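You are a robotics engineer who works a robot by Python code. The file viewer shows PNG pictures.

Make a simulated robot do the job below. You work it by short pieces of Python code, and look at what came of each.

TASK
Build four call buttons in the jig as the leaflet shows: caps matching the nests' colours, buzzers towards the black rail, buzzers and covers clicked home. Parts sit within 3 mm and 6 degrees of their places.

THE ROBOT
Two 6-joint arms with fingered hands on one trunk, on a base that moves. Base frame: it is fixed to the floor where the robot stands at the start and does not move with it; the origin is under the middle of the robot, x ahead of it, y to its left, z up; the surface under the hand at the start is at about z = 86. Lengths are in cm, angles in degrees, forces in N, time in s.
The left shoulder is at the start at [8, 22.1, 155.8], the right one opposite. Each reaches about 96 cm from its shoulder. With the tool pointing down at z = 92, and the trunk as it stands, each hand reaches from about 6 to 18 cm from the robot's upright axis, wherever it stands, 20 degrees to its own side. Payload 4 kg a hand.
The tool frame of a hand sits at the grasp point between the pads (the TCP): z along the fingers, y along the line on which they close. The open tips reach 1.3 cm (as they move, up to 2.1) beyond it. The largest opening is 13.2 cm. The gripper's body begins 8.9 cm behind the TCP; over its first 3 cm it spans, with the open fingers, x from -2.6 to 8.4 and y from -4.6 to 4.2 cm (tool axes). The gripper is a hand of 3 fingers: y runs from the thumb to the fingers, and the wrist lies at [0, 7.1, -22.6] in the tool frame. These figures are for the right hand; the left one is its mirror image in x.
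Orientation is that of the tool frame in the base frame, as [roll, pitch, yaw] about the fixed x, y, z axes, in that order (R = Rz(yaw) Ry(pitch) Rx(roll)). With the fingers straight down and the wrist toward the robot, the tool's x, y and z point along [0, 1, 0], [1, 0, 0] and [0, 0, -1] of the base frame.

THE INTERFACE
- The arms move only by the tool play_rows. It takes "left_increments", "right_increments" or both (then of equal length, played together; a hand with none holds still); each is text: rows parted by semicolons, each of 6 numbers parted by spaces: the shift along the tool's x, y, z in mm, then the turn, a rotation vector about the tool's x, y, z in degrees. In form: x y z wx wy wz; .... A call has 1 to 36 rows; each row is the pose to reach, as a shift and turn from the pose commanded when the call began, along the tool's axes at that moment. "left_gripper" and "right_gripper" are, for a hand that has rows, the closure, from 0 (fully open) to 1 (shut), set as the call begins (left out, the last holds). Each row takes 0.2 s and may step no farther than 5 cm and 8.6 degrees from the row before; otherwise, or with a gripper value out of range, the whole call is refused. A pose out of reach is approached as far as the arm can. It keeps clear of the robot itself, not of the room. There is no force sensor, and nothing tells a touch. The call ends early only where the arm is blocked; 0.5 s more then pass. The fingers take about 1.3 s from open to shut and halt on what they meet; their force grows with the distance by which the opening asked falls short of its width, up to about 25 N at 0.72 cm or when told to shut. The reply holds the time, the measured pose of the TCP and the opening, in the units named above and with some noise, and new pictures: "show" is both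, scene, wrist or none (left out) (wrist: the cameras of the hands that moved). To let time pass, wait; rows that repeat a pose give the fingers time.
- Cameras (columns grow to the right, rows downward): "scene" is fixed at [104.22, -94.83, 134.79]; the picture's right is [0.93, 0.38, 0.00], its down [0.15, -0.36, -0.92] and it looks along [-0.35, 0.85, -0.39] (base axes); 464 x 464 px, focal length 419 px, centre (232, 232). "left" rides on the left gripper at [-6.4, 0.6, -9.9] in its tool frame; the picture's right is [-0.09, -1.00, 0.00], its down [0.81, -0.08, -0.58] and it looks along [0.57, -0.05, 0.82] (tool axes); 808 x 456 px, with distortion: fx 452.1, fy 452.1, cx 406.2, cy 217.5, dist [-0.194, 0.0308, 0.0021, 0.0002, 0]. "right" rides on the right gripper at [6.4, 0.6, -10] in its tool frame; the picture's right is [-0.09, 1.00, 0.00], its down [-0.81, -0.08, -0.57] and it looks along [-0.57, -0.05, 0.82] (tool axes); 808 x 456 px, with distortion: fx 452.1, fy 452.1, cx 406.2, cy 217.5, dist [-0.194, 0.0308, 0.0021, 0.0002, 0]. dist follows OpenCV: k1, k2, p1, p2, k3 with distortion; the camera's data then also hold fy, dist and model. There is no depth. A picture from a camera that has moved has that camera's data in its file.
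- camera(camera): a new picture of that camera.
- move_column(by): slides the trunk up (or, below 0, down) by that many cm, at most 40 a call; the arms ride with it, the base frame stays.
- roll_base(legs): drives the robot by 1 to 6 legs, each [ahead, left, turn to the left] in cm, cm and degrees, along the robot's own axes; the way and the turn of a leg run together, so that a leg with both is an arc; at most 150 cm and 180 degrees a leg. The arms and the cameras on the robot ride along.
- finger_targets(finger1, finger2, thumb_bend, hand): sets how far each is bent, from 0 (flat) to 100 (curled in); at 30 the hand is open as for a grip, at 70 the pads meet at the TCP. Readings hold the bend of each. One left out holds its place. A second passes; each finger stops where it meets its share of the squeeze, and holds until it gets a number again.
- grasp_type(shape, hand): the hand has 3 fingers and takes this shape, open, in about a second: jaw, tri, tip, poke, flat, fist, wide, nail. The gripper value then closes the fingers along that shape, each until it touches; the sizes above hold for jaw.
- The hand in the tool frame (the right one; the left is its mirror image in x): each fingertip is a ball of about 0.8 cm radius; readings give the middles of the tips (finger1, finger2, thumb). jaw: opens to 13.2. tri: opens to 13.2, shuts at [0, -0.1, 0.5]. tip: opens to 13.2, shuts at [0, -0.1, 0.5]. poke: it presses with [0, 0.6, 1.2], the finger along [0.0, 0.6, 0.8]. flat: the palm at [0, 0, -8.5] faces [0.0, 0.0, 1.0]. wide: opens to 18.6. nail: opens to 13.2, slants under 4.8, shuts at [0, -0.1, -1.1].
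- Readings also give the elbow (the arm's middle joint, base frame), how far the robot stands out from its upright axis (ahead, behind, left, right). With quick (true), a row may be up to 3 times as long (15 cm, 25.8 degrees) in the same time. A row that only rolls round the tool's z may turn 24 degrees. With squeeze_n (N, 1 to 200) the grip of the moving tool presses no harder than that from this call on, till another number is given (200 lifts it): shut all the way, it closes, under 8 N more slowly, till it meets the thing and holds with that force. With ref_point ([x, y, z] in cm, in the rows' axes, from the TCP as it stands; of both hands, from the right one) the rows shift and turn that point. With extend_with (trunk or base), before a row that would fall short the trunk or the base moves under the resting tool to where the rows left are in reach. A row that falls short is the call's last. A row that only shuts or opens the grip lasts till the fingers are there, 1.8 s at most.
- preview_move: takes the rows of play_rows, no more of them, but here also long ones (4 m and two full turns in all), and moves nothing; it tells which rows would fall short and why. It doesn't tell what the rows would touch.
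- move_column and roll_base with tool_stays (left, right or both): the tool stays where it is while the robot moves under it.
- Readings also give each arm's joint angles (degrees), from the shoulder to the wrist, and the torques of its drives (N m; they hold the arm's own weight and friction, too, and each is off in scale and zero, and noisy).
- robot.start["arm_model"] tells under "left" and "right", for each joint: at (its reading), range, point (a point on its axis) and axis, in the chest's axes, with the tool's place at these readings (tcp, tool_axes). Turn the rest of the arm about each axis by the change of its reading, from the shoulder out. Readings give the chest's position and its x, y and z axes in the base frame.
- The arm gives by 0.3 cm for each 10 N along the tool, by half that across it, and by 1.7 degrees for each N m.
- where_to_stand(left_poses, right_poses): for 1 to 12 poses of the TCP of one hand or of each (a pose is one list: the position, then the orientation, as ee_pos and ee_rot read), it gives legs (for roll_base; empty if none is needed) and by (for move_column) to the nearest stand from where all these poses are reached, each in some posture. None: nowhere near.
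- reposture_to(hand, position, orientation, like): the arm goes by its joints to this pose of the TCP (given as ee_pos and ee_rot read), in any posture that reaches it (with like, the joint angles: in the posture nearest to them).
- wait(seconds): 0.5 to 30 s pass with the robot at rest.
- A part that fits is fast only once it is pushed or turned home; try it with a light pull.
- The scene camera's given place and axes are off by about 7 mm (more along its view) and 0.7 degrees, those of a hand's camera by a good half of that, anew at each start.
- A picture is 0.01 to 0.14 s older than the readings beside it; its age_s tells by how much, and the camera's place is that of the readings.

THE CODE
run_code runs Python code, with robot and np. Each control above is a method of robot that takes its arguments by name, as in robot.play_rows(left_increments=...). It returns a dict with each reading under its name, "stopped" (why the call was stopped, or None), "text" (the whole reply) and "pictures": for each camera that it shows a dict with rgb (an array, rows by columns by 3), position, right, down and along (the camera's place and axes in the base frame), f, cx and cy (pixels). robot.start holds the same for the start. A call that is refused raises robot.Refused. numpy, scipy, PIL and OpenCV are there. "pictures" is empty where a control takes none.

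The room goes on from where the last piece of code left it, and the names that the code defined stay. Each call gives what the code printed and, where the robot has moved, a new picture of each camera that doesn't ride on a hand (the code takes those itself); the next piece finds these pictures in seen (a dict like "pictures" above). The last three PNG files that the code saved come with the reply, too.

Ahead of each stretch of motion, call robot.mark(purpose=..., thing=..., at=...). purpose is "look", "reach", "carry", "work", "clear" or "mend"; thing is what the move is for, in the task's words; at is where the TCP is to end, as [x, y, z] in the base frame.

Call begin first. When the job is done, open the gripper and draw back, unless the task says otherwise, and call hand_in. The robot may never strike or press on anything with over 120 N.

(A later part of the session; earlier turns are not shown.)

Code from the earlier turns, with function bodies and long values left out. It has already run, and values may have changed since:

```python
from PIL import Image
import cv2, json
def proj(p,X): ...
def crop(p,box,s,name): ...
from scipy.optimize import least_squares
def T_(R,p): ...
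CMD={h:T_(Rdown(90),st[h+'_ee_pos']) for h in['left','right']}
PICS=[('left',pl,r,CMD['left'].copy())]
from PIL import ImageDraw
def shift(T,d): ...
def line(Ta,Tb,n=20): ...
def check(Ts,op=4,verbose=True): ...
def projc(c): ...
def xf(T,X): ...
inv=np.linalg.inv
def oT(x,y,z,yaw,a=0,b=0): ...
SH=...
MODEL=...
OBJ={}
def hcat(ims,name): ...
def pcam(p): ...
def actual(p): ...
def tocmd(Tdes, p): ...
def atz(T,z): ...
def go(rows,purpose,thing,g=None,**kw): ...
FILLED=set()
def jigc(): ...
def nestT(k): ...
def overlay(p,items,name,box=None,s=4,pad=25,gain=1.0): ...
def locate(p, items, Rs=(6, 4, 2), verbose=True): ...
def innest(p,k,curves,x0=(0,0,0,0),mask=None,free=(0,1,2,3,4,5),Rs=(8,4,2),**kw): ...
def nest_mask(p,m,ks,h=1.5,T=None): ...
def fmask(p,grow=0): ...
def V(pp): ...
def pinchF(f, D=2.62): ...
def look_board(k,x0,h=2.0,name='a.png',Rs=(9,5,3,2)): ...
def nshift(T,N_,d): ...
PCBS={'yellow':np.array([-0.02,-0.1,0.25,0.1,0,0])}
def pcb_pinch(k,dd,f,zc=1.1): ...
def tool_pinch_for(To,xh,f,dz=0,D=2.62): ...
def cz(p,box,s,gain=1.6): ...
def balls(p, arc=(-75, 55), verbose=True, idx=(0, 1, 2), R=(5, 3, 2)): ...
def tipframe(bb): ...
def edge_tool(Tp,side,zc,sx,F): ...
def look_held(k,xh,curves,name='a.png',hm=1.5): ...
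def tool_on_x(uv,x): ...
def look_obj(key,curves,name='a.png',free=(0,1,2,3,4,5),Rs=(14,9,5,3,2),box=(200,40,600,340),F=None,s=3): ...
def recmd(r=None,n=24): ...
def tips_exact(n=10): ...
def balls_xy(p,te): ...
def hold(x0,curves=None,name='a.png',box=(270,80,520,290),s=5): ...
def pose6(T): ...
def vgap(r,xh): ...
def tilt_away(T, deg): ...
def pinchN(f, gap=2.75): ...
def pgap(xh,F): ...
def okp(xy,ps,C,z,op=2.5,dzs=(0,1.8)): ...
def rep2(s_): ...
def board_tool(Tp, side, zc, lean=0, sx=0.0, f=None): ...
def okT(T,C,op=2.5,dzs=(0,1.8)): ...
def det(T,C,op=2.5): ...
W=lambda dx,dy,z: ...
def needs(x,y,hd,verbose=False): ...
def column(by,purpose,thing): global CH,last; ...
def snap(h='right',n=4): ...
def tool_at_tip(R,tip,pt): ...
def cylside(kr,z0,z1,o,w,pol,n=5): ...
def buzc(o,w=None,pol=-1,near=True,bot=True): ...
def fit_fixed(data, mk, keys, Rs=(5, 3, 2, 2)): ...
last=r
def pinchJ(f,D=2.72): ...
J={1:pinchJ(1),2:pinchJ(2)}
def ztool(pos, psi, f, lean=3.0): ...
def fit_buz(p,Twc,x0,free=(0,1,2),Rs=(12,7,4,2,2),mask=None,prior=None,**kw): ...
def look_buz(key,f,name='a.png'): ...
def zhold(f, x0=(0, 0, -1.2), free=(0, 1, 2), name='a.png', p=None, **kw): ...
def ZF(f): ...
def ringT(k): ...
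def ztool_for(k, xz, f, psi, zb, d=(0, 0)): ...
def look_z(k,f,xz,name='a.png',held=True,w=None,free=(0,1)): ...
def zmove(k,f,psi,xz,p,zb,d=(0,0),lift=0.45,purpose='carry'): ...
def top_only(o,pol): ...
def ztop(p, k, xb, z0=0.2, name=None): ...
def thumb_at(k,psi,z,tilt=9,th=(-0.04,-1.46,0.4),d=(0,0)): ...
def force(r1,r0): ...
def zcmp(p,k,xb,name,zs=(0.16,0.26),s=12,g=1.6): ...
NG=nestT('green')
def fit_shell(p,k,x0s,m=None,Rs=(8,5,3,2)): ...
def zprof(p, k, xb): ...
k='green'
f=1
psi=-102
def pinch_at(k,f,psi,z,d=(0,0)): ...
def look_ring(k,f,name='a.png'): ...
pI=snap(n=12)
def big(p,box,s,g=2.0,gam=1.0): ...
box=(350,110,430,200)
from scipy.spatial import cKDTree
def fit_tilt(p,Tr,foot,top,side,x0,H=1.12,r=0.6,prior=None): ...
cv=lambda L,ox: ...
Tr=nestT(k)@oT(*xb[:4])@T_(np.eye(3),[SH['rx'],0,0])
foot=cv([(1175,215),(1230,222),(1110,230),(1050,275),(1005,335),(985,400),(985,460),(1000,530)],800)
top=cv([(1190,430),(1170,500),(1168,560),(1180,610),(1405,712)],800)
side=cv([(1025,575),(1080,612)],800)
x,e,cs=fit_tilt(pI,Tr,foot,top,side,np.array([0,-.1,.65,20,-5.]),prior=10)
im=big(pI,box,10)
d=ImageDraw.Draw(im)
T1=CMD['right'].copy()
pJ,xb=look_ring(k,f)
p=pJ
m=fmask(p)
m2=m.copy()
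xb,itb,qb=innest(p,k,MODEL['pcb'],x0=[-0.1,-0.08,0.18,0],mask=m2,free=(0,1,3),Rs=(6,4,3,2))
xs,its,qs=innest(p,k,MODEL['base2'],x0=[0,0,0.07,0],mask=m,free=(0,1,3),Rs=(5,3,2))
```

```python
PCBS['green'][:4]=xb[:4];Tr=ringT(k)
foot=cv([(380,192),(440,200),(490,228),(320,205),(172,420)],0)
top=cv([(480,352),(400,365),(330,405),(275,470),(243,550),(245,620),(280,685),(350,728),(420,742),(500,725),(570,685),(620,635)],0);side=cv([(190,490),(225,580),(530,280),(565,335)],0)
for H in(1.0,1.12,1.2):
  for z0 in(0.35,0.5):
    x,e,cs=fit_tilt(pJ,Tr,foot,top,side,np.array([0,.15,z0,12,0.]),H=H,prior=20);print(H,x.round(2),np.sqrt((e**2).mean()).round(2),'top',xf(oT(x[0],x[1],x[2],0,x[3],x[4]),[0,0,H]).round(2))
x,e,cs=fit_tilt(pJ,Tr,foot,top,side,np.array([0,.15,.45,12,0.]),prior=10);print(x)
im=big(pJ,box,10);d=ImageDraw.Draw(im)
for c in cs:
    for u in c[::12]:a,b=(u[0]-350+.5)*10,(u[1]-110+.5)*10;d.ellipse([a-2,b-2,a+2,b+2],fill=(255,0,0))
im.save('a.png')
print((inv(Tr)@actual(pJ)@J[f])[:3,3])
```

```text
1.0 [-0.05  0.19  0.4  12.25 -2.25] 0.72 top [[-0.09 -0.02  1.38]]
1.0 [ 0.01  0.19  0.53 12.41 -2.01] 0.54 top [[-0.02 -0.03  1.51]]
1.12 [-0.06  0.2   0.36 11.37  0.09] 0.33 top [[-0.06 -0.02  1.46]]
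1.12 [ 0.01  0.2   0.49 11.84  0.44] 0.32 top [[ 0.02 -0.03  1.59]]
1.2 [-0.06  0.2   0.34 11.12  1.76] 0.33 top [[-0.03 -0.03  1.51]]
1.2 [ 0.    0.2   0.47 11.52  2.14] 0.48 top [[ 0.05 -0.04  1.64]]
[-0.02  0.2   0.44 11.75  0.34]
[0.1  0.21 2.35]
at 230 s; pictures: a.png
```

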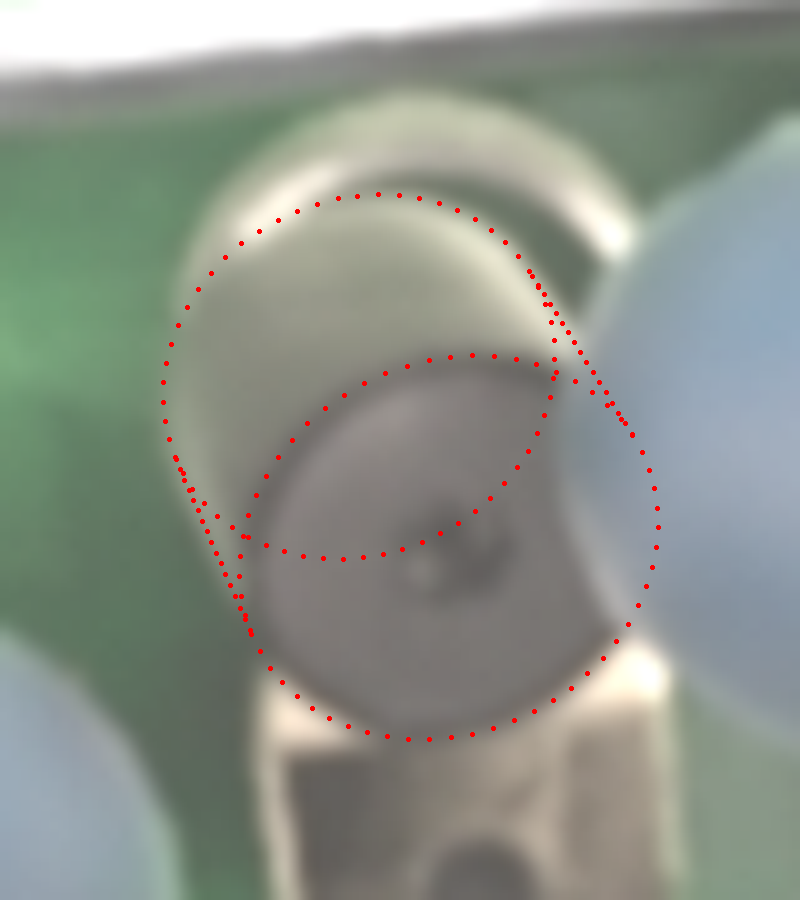

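```python
L=[(i,P[1]) for i,P in enumerate(PICS) if 211<P[2]['time_s']<218]
print([(i,q['r']['time_s']) for i,q in L])
seen_t={}
for i,q in L:seen_t.setdefault(q['r']['time_s'],q)
ims=[]
for t,q in seen_t.items():
    c=proj(pcam(q),xf(NG,[1.35,0.15,1.0]))[0];b=(int(c[0])-45,int(c[1])-45,int(c[0])+45,int(c[1])+45);ims.append(big(q,b,5,1.8))
W=Image.new('RGB',(450*3,900))
for j,im in enumerate(ims[:6]):W.paste(im,(450*(j%3),450*(j//3)))
W.save('a.png');print(list(seen_t))
q=seen_t[216.0];crop(q,(230,20,560,330),3,'b.png')
```

```text
[(103, 211.4), (104, 213.4), (105, 214.6), (106, 216.0), (107, 216.0), (108, 217.6), (109, 217.6), (110, 217.6)]
[211.4, 213.4, 214.6, 216.0, 217.6]
at 230 s; pictures: a.png, b.png
```

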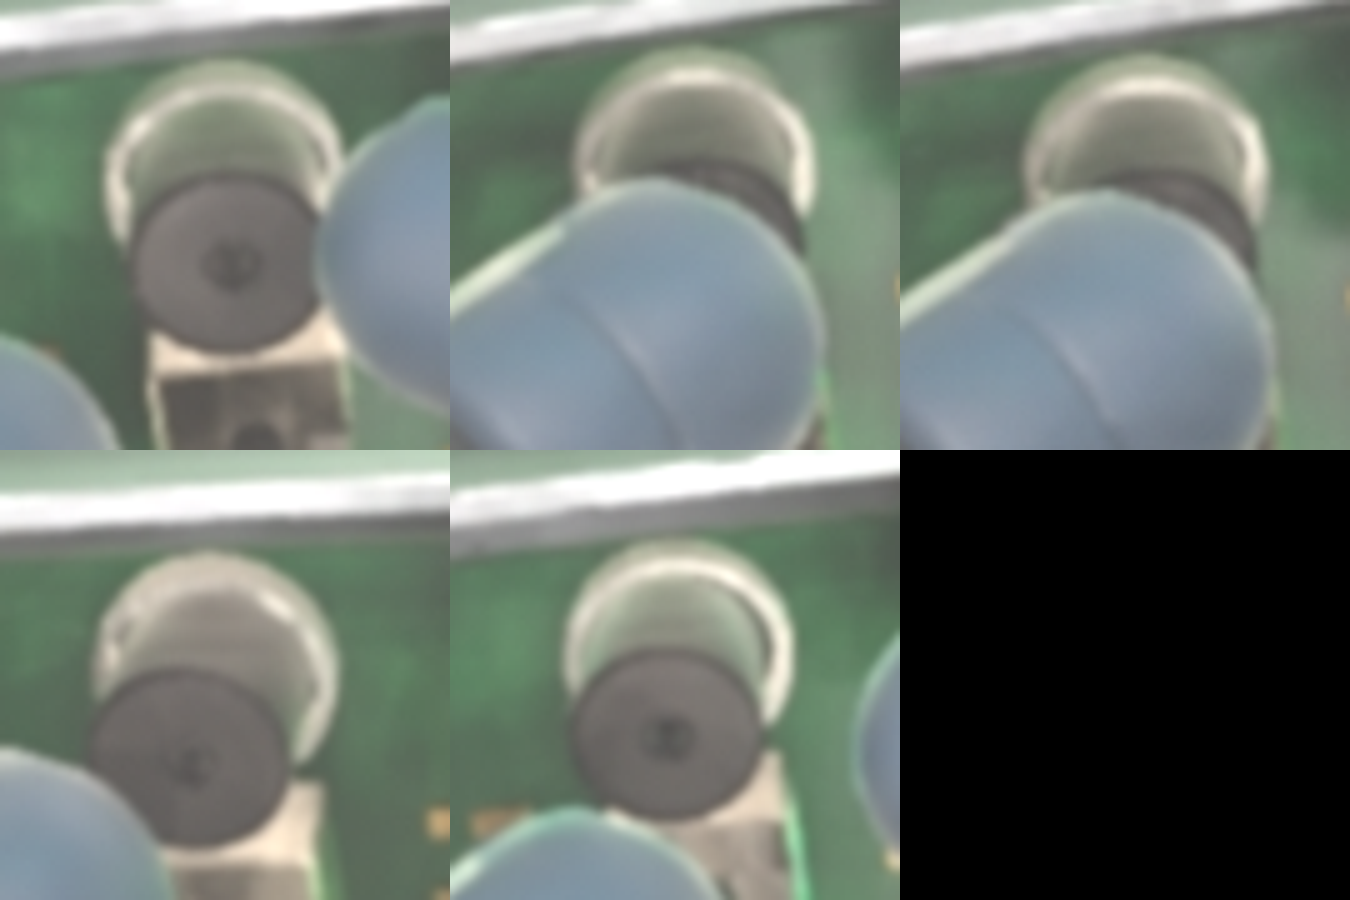

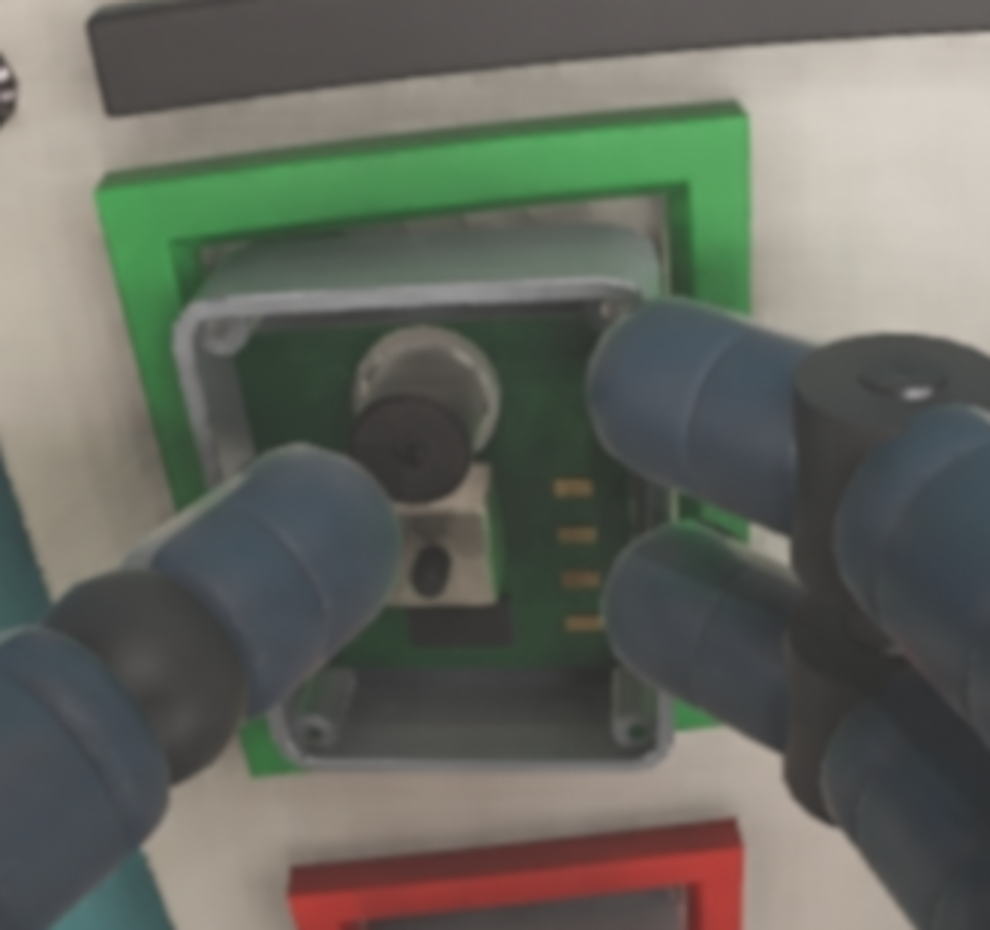

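```python
Tc=tocmd(pinch_at(k,f,psi,1.80,(0.0,0.03)),pJ)
go([atz(Tc,Tc[2,3]+0.3),Tc],'mend','buzzer')
T2=shift(Tc,[0,0,-0.06])
r=go([T2]*4,'mend','buzzer',g=0.96,squeeze_n=2.5)
def look_big(k,f,name='a.png',box=(350,110,440,210)):
    p=snap('right',8);m=fmask(p)
    locate(p,[(oT(*OBJ['jig']),jigc(),nest_mask(p,m.copy(),FILLED,1.6))])
    m2=m.copy();cv2.circle(m2,(390,162),30,1,-1)
    xb,itb,qb=innest(p,k,MODEL['pcb'],x0=PCBS[k][:4],mask=m2,free=(0,1,3),Rs=(6,4,3,2));print('board',xb,qb)
    Tr=nestT(k)@oT(*xb[:4])@T_(np.eye(3),[SH['rx'],0,0])
    tp=xf(inv(Tr)@actual(p),p['r']['right_fingertips']);print('tips from ring',tp.round(2).tolist(),p['r']['right_bend'],'pinch',(inv(Tr)@actual(p)@J[f])[:3,3])
    hcat([big(p,box,9),overlay(p,[itb],None,box=(270,50,530,280),s=3,gain=1.4)],name);return p,xb
pK,xb=look_big(k,f)
```

```text
t 231.0 stopped None base [24.54, -20.2, 14.4] chest [24.55, -20.13, 157.98]
right [48.94, -31.51, 89.85] [176.5, 1.7, -11.9] w 1.14 q [1.8, -39.1, 0.0, 111.8, 38.1, -62.9, 100.4] err [ 0.08  0.03 -0.04] [-0.02 -0.07 -0.07]
t 231.9 stopped None base [24.54, -20.2, 14.4] chest [24.54, -20.12, 157.98]
right [48.96, -31.51, 89.84] [176.5, 1.7, -11.9] w 0.93 q [1.8, -39.1, 0.0, 111.8, 38.1, -62.9, 100.3] err [0.1  0.03 0.01] [-0.02 -0.07 -0.07]
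located [ 48.96 -31.57  89.9 ] psi -101.90 tilt [-2.49 -3.11] vs meas [-0.01  0.06 -0.03 -0.01 -0.11  0.03] vs cmd [ 0.09 -0.02  0.08] 99 med 0.16
board [-0.15 -0.04  0.18  0.34  0.    0.  ] (39, 0.26, 0.92)
tips from ring [[0.57, -1.3, 1.66], [-1.69, -1.2, 1.89], [-0.55, 1.15, 1.79]] [68.0, 69.0, 67.0] pinch [-0.03 -0.05  1.71]
at 232 s; pictures: scene, a.png
```

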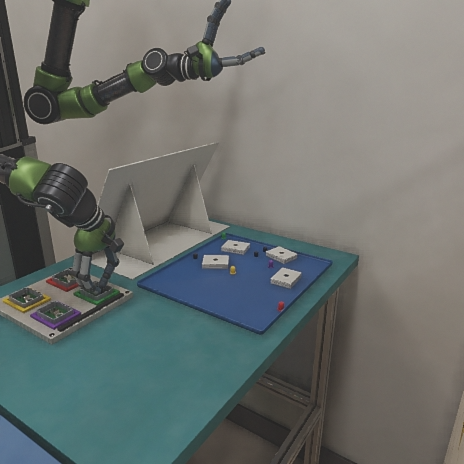

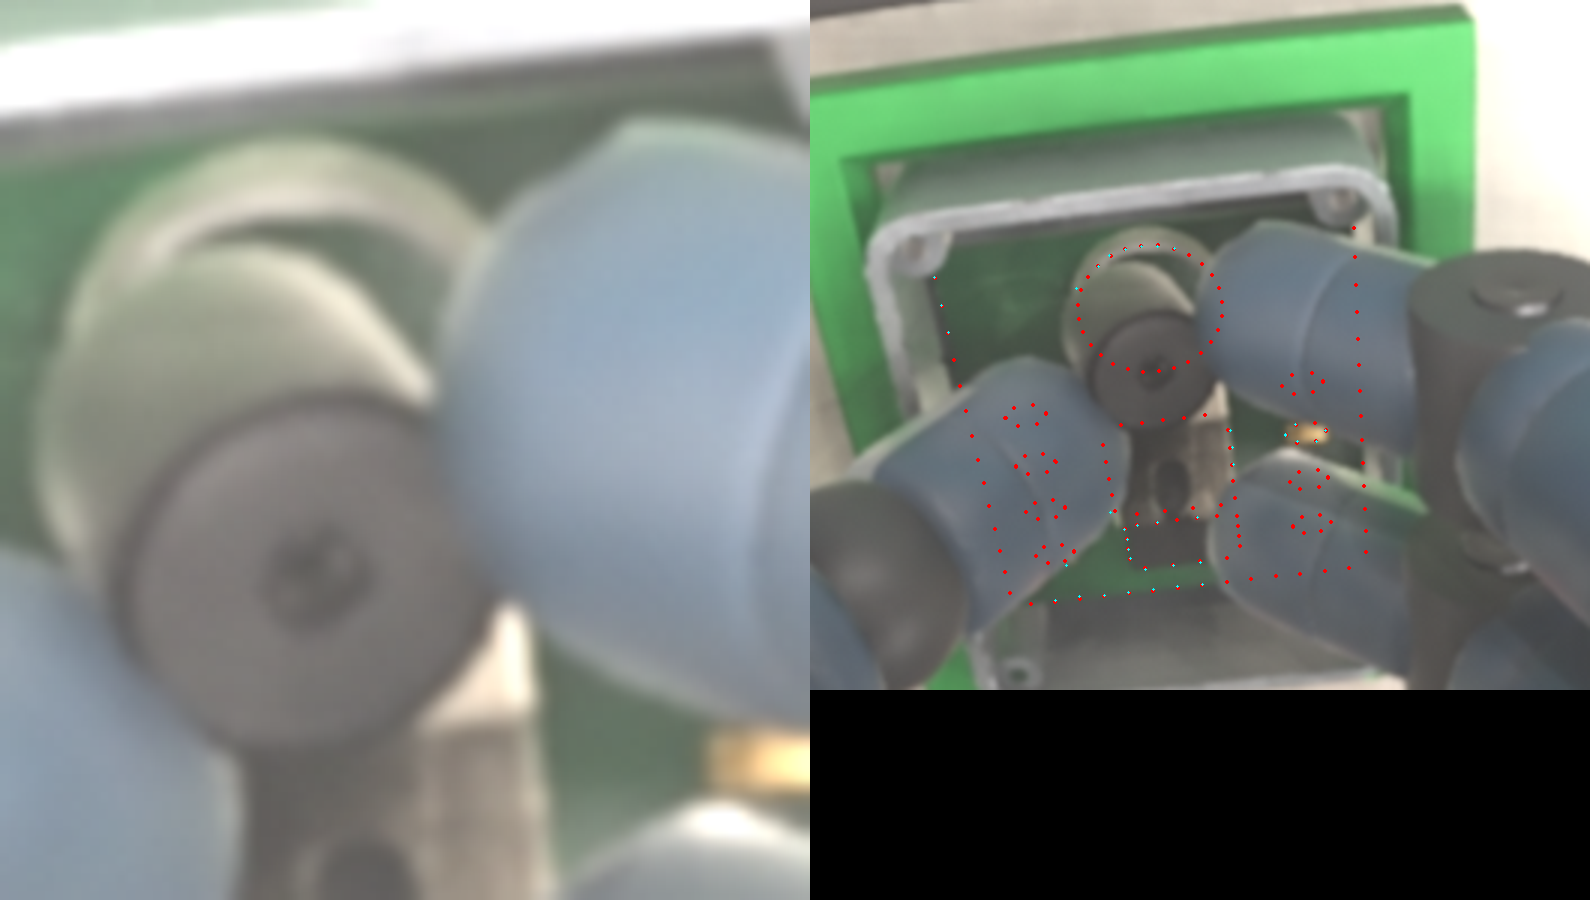

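```python
PCBS['green'][:4]=xb[:4];Tr=ringT(k)
cv9=lambda L:[((a+.5)/9-.5+350,(b+.5)/9-.5+110) for a,b in L]
foot=cv9([(230,243),(280,252),(325,275),(165,255),(60,355),(38,410),(36,470)])
top=cv9([(340,388),(400,395),(260,402),(190,445),(135,510),(112,590),(230,745),(300,755),(380,738),(450,685),(490,625)]);side=cv9([(55,545),(85,600),(380,325),(425,380)])
for z0 in(0.4,0.5,0.6):
    x,e,cs=fit_tilt(pK,Tr,foot,top,side,np.array([0,.25,z0,15,0.]),prior=20);To=Tr@oT(x[0],x[1],x[2],0,x[3],x[4])
    print(x.round(2),np.sqrt((e**2).mean()).round(2),'tips in buzzer',xf(inv(To)@actual(pK),np.array(pK['r']['right_fingertips'])[[0,2]]).round(2).tolist())
x,e,cs=fit_tilt(pK,Tr,foot,top,side,np.array([0,.25,.5,15,0.]),prior=20);xK=x
im=big(pK,(350,110,440,210),9);d=ImageDraw.Draw(im)
for c in cs:
    for u in c[::12]:a,b=(u[0]-350+.5)*9,(u[1]-110+.5)*9;d.ellipse([a-2,b-2,a+2,b+2],fill=(255,0,0))
im.save('a.png')
```

```text
[-0.08  0.28  0.42 14.83  2.84] 0.46 tips in buzzer [[0.58, -1.21, 1.63], [-0.54, 1.18, 1.07]]
[-0.03  0.28  0.5  14.89  3.  ] 0.4 tips in buzzer [[0.54, -1.22, 1.55], [-0.58, 1.17, 0.99]]
[ 0.01  0.27  0.59 14.84  3.09] 0.43 tips in buzzer [[0.49, -1.24, 1.47], [-0.62, 1.15, 0.9]]
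at 232 s; pictures: a.png
```

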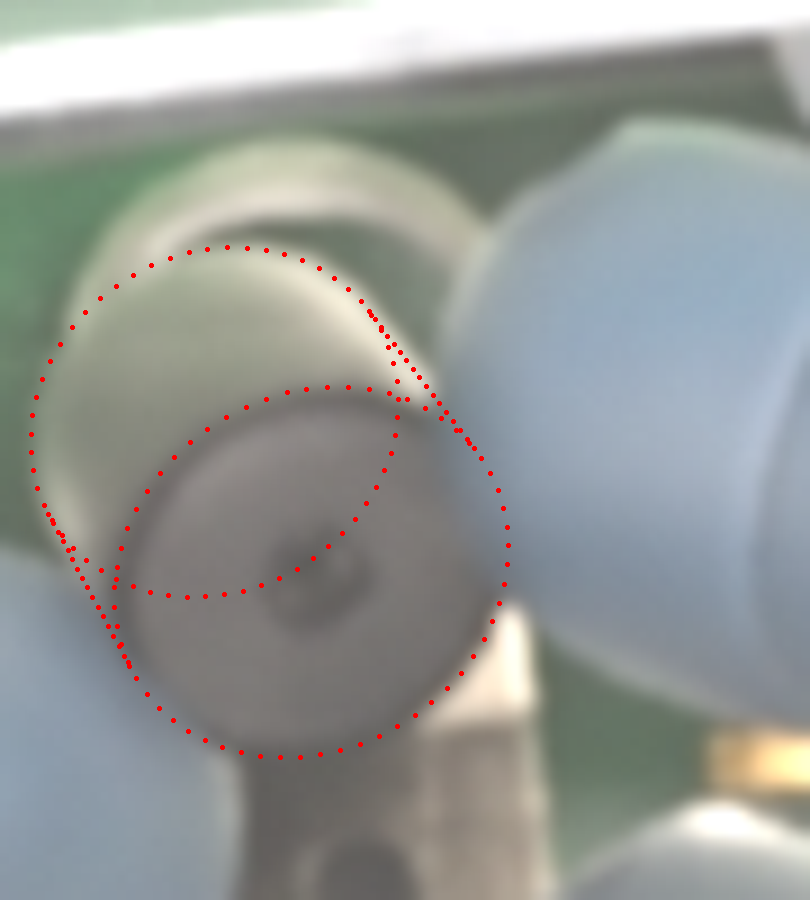

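```python
A=actual(pK);To=Tr@oT(xK[0],xK[1],xK[2],0,xK[3],xK[4]);Hh=inv(A)@To
def want(x):return tocmd(Tr@oT(x[0],x[1],x[2],0,x[3],x[4])@inv(Hh),pK)
rows=[want([-0.02,0.14,0.56,11,2.5]),want([0,-0.06,0.58,7,2]),want([0,-0.07,0.5,7,2]),want([0,-0.07,0.44,7,2])]
check(rows,1.5)
go(rows,'mend','buzzer')
pL,xb=look_big(k,f)
```

```text
rows 4 joint margin 22.3 stand clear 4.5 max dq [7. 1. 0. 0. 6. 1. 9.] tilt 11 
 low z [88.5 88.4 88.4 88.3] 
 q end [-13. -37.   0. 112.  26. -59. 119.]
t 233.0 stopped None base [24.54, -20.19, 14.4] chest [24.55, -20.01, 158.05]
right [48.81, -31.58, 89.81] [168.4, 0.6, -12.1] w 0.93 q [-12.6, -37.6, 0.0, 112.2, 25.9, -58.8, 119.0] err [-0.03  0.08  0.03] [-0.23 -0.02  0.06]
located [ 48.88 -31.68  89.9 ] psi -102.09 tilt [ -3.14 -11.09] vs meas [ 0.05  0.09  0.02 -0.02 -0.1   0.07] vs cmd [ 0.03 -0.02  0.12] 85 med 0.14
board [-0.25 -0.18  0.18  0.08  0.    0.  ] (51, 0.26, 0.96)
tips from ring [[0.63, -1.34, 1.86], [-1.63, -1.22, 2.03], [-0.5, 1.09, 1.62]] [68.0, 69.0, 67.0] pinch [ 0.03 -0.1   1.72]
at 233 s; pictures: scene, a.png
```

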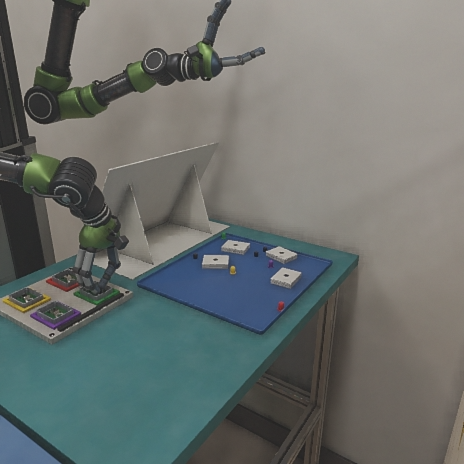

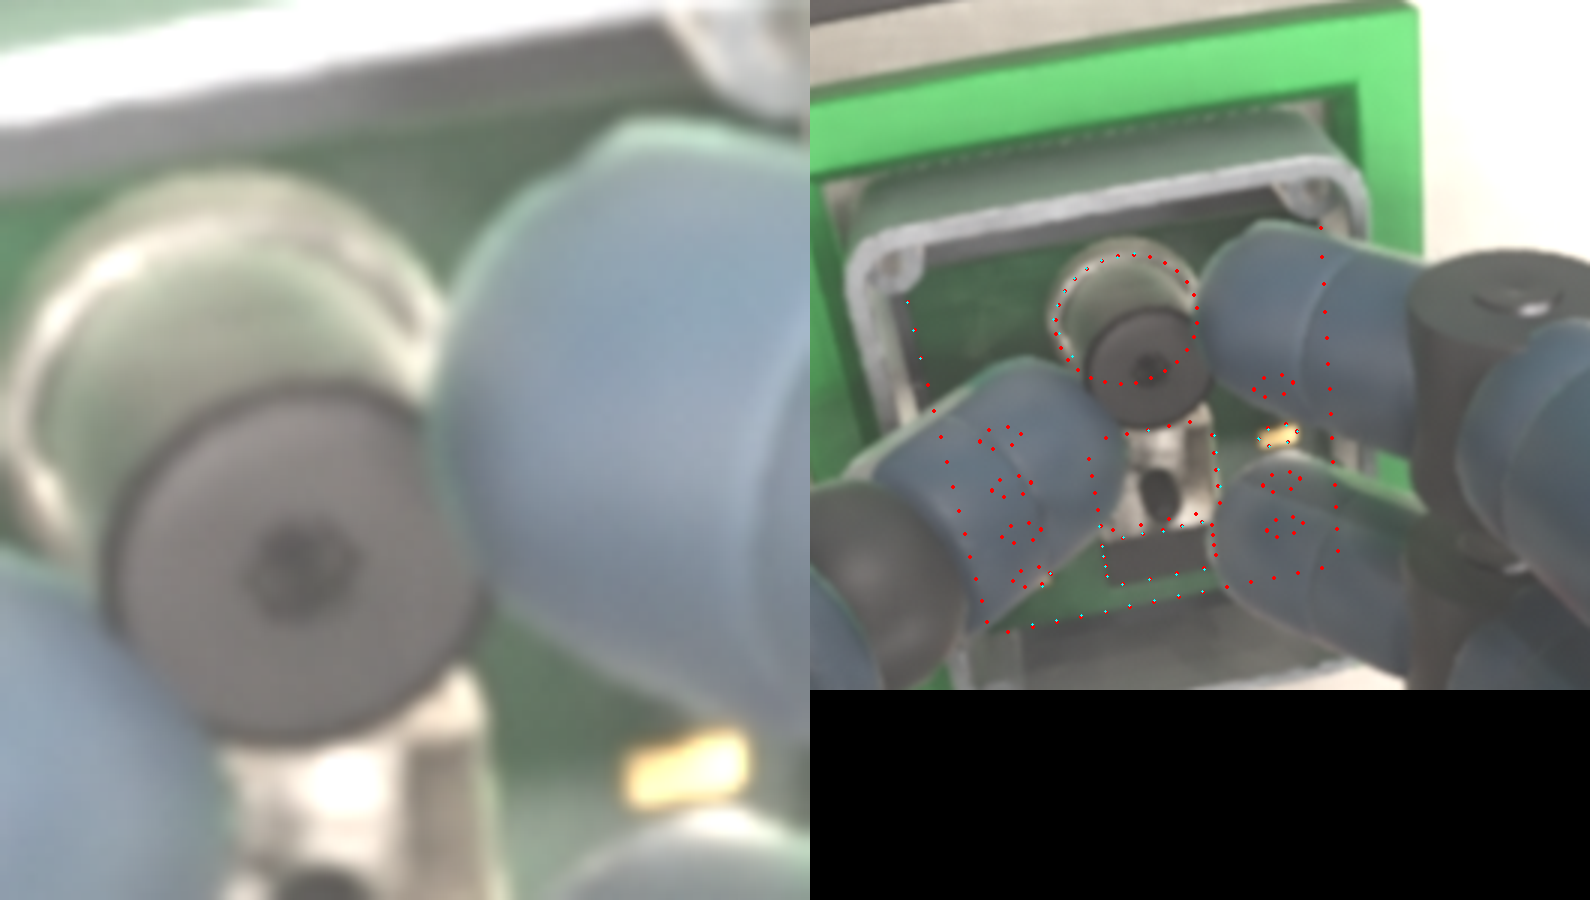

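```python
PCBS['green'][:4]=xb[:4]
T0=CMD['right'].copy()
go([nshift(T0,NG,[0.1,0.08,-0.04]),nshift(T0,NG,[0.22,0.17,-0.08])],'mend','buzzer')
pM,xb=look_big(k,f)
```

```text
t 233.6 stopped None base [24.54, -20.2, 14.4] chest [24.53, -20.02, 158.05]
right [49.15, -31.61, 89.74] [168.4, 0.7, -12.1] w 0.94 q [-12.1, -37.3, 0.0, 112.0, 26.1, -59.2, 118.5] err [ 0.06 -0.07  0.04] [-0.23 -0.12  0.04]
located [ 49.04 -31.68  89.81] psi -102.01 tilt [ -3.2  -11.08] vs meas [-0.11  0.02 -0.01 -0.01 -0.09  0.07] vs cmd [-0.05 -0.15  0.11] 95 med 0.13
board [-0.24 -0.17  0.18 -0.07  0.    0.  ] (51, 0.35, 0.88)
tips from ring [[0.79, -1.31, 1.77], [-1.48, -1.19, 1.94], [-0.35, 1.12, 1.53]] [68.0, 69.0, 67.0] pinch [ 0.18 -0.07  1.63]
at 234 s; pictures: scene, a.png
```

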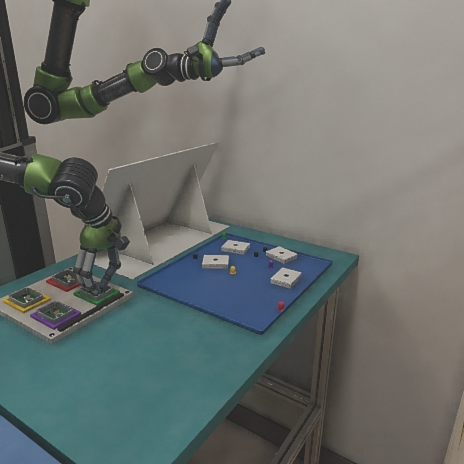

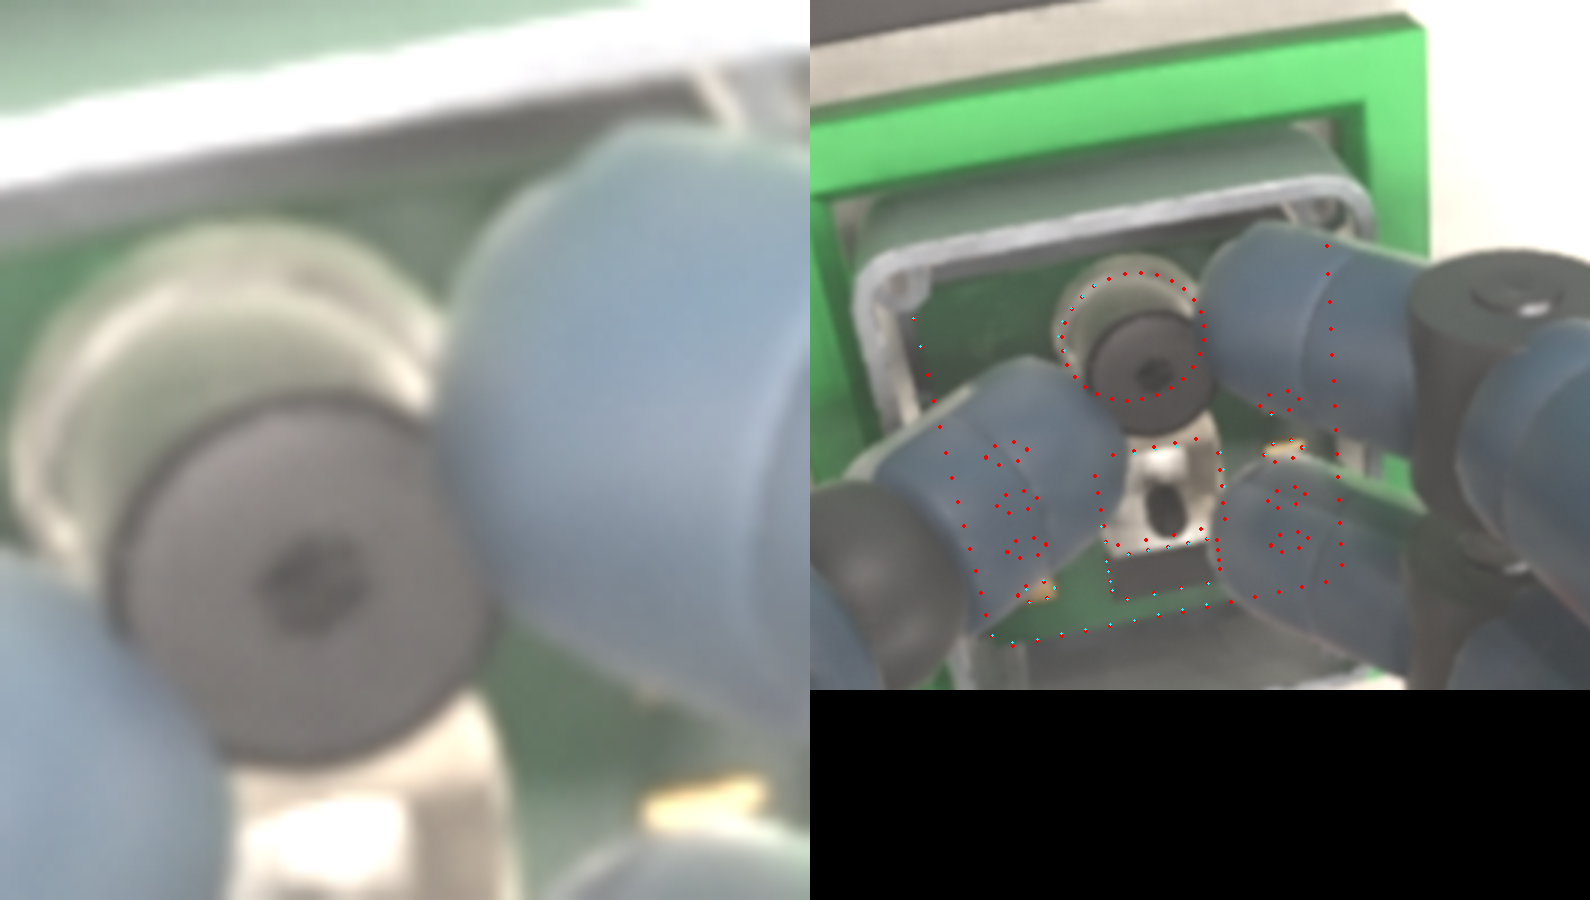

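```python
PCBS['green'][:4]=xb[:4]
T0=CMD['right'].copy();Tc=tocmd(pinch_at(k,f,psi,2.4,(0.0,0.0)),pK)
Tm=nshift(T0,NG,[-0.08,0.04,0.4]);L_=line(Tm,Tc,3)
rows=[T0,T0,Tm,shift(L_[1],[0,0,0.1]),Tc]
check(rows,1.5)
r=go(rows,'mend','buzzer',g=0.915,squeeze_n=12)
pN,xb=look_ring(k,f)
```

```text
rows 5 joint margin 14.8 stand clear 4.4 max dq [8. 1. 0. 1. 6. 3. 9.] tilt 11 
 low z [88.2 88.2 88.6 89.  89.2] 
 q end [  1. -40.   0. 113.  38. -63. 101.]
t 235.2 stopped None base [24.54, -20.2, 14.4] chest [24.54, -20.01, 158.05]
right [48.78, -31.69, 90.39] [176.6, 1.5, -11.9] w 1.07 q [2.7, -39.7, 0.0, 113.1, 38.1, -63.8, 99.8] err [ 0.   -0.07 -0.13] [ 0.02 -0.04 -0.02]
located [ 48.85 -31.69  90.51] psi -101.83 tilt [-2.27 -3.  ] vs meas [ 0.03  0.   -0.03  0.03 -0.09  0.01] vs cmd [ 0.07 -0.07 -0.01] 99 med 0.14
board [-0.13 -0.14  0.18 -0.43  0.    0.  ] (45, 0.28, 0.87)
tips from ring [[0.57, -1.35, 2.31], [-1.85, -1.39, 2.35], [-0.66, 1.28, 2.34]] [67.0, 67.0, 67.0] mid [-0.05 -0.04  2.32] pinch [-0.12 -0.07  2.32]
ring | [-0.  0.] | (12, 0.32, 0.75) | hole y -0.025 z 0.315 n12 | far y -0.035 z 0.320 n20 | near y -0.049 z 0.217 n17 | both y -0.031 z 0.310 n38
at 235 s; pictures: scene, a.png
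```

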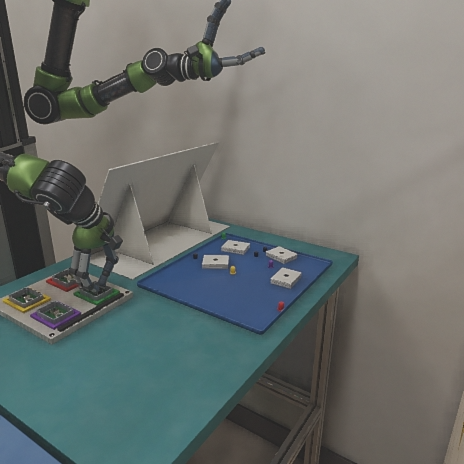

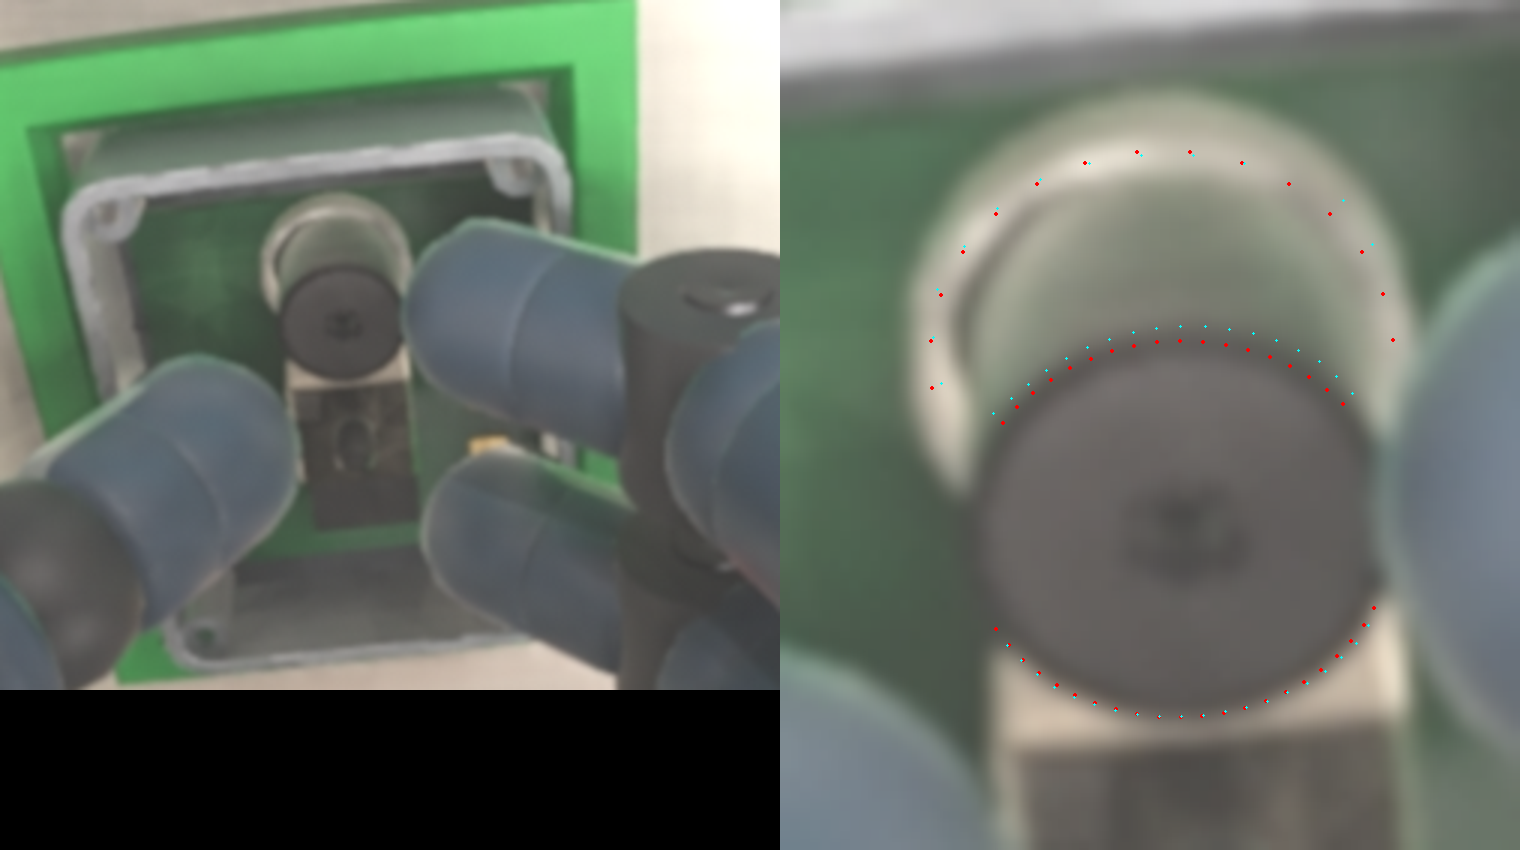

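```python
PCBS['green'][:4]=xb[:4]
T0=nshift(CMD['right'],NG,[0.07,0.05,0]);r0=last;Tv0=T0.copy()
r=go([T0,T0,shift(T0,[0,0,-0.2]),shift(T0,[0,0,-0.4]),shift(T0,[0,0,-0.6]),shift(T0,[0,0,-0.8])],'work','buzzer',g=0.96,squeeze_n=200)
force(r,r0)
pO,xb=look_ring(k,f)
```

```text
t 237.2 stopped None base [24.54, -20.2, 14.4] chest [24.54, -20.06, 158.05]
right [48.81, -31.48, 89.76] [176.5, 1.6, -12.0] w 0.56 q [1.8, -39.2, 0.0, 111.7, 38.2, -62.7, 100.1] err [-0.05  0.11  0.04] [-0.08 -0.14  0.07]
dtau [ 0.43  0.19 -0.64 -0.39  0.02  0.03  0.05] F [-0.6  0.2  1.7] Jz [0.   0.13 0.33 0.05 0.01 0.  ]
located [ 48.88 -31.56  89.86] psi -101.85 tilt [-2.39 -3.07] vs meas [ 0.    0.05  0.03  0.02 -0.1  -0.06] vs cmd [0.02 0.03 0.14] 91 med 0.15
board [-0.14 -0.09  0.18 -0.4   0.    0.  ] (42, 0.3, 0.83)
tips from ring [[0.49, -1.12, 1.57], [-1.78, -1.06, 1.72], [-0.67, 1.23, 1.66]] [68.0, 69.0, 68.0] mid [-0.09  0.05  1.61] pinch [-0.11  0.01  1.66]
ring | [-0.01  0.01] | (10, 0.13, 0.8) | hole y 0.045 z 0.317 n10 | far y 0.063 z 0.301 n17 | near y 0.075 z 0.212 n14 | both y 0.063 z 0.295 n31
at 237 s; pictures: scene, a.png
```

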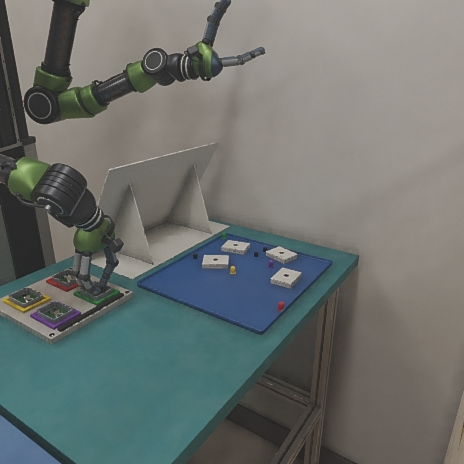

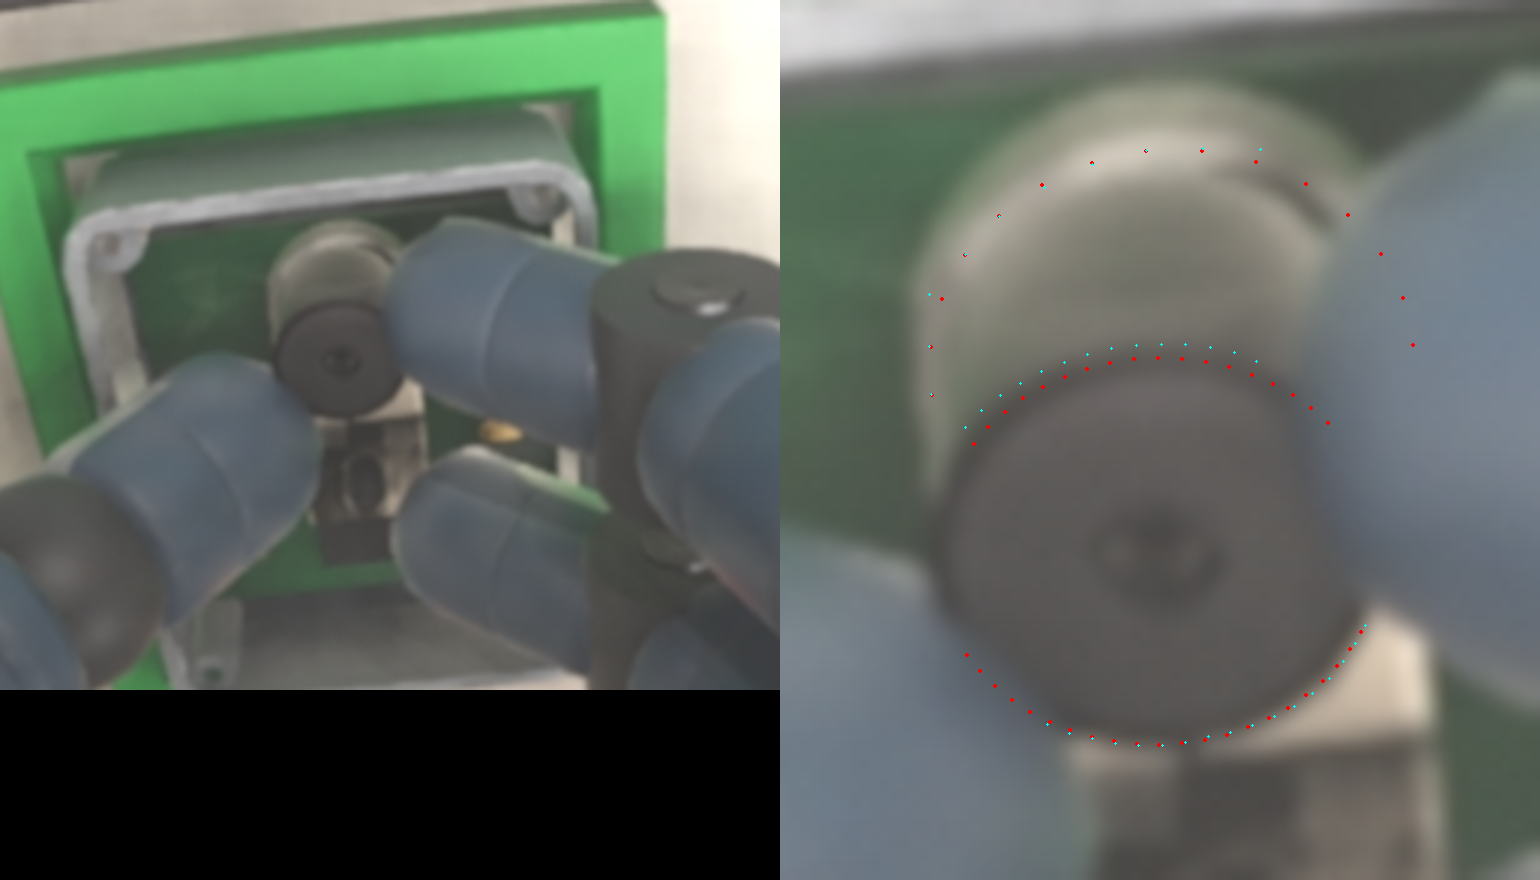

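```python
PCBS['green'][:4]=xb[:4]
T0=CMD['right'].copy();Tc=tocmd(thumb_at(k,psi,2.68),pN)
Tu=shift(T0,[0,0,1.05]);L_=line(Tu,Tc,4)
rows=[T0,T0,shift(T0,[0,0,0.45]),Tu,shift(L_[1],[0,0,0.2]),shift(L_[2],[0,0,0.2]),Tc]
check(rows,1.5)
r=go(rows,'work','buzzer',g=0.915,squeeze_n=12)
pP,xb=look_ring(k,f)
```

```text
rows 7 joint margin 14.8 stand clear 5.4 max dq [2. 0. 0. 1. 3. 1. 3.] tilt 9 
 low z [88.4 88.4 88.9 89.5 89.7 89.8 89.6] 
 q end [ -4. -39.   0. 115.  30. -62. 109.]
t 239.3 stopped None base [24.54, -20.2, 14.4] chest [24.66, -20.2, 158.13]
right [49.25, -32.86, 91.04] [171.2, -0.1, -11.9] w 1.06 q [-2.5, -39.5, 0.0, 114.9, 30.5, -62.7, 107.8] err [ 0.02 -0.01 -0.  ] [ 0.21 -0.02 -0.08]
located [ 49.34 -32.96  91.12] psi -102.00 tilt [-1.84 -8.67] vs meas [ 0.08  0.05  0.   -0.03 -0.07  0.03] vs cmd [ 0.11 -0.11  0.08] 88 med 0.13
board [-0.18 -0.03  0.18 -0.13  0.    0.  ] (72, 0.19, 0.99)
tips from ring [[1.33, -2.75, 3.09], [-1.07, -2.72, 3.09], [0.09, 0.02, 2.79]] [67.0, 67.0, 67.0] mid [ 0.71 -1.37  2.94] pinch [ 0.68 -1.37  2.94]
ring | [0.03 0.01] | (15, 0.28, 0.93) | hole y 0.000 z 0.200 n0 | far y 0.000 z 0.200 n0 | near y 0.032 z 0.305 n16 | both y 0.032 z 0.305 n16
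at 239 s; pictures: scene, a.png
```

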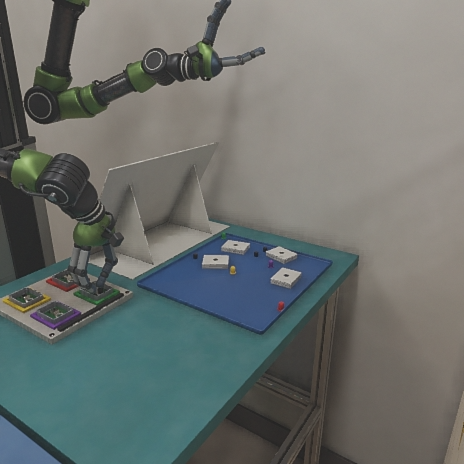

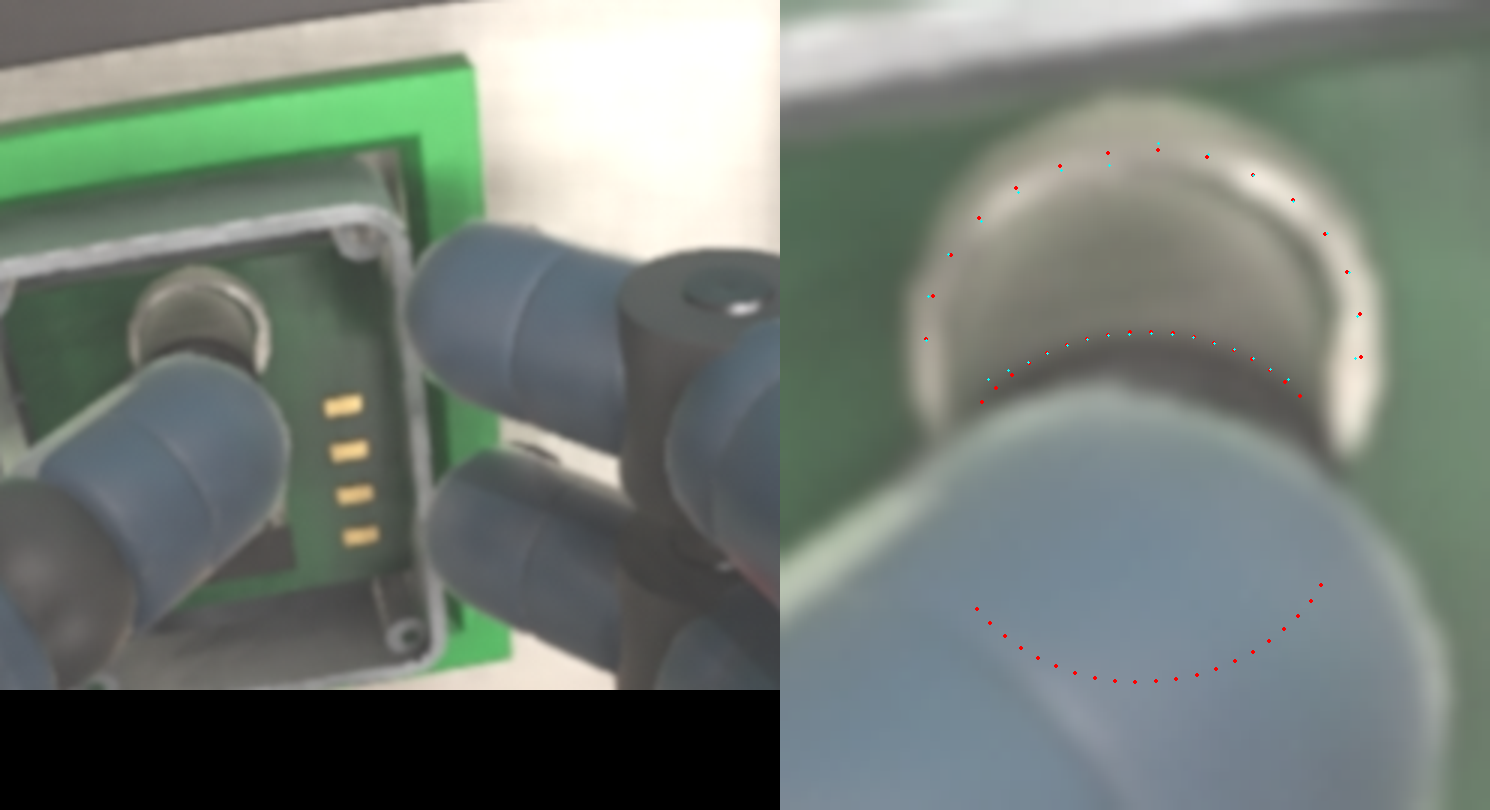

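```python
PCBS['green'][:4]=xb[:4]
Tp0=CMD['right'].copy();r0=last
rows=[nshift(Tp0,NG,d) for d in[(-0.05,0.05,-0.3),(-0.06,0.08,-0.6),(-0.06,0.13,-0.9),(-0.06,0.18,-1.2)]]
r=go(rows,'work','buzzer');force(r,r0)
pQ,xb=look_ring(k,f)
```

```text
t 240.7 stopped None base [24.54, -20.19, 14.4] chest [24.48, -20.06, 158.15]
right [49.32, -32.41, 90.39] [171.4, -0.2, -12.0] w 1.14 q [-3.7, -39.1, 0.0, 113.5, 31.0, -61.0, 108.2] err [0.11 0.25 0.55] [0.41 0.06 0.03]
dtau [ 0.25 -4.87  0.13 -5.99 -1.29 -0.42  0.08] F [ 2.8  5.2 13.2] Jz [ 0.    0.13  0.34  0.03  0.01 -0.  ]
located [ 49.35 -32.48  90.5 ] psi -102.07 tilt [-1.67 -8.34] vs meas [ 0.    0.02 -0.05  0.01 -0.06  0.02] vs cmd [0.14 0.18 0.66] 89 med 0.14
board [-0.19 -0.07  0.18 -0.57  0.    0.  ] (70, 0.22, 0.96)
tips from ring [[1.28, -2.22, 2.47], [-1.12, -2.21, 2.47], [0.11, 0.11, 2.45]] [67.0, 67.0, 67.0] mid [ 0.7  -1.06  2.46] pinch [ 0.62 -0.84  2.33]
ring | [ 0.01 -0.  ] | (15, 0.27, 0.8) | hole y 0.000 z 0.200 n0 | far y 0.000 z 0.200 n0 | near y -0.002 z 0.120 n16 | both y -0.002 z 0.120 n16
at 241 s; pictures: scene, a.png
```

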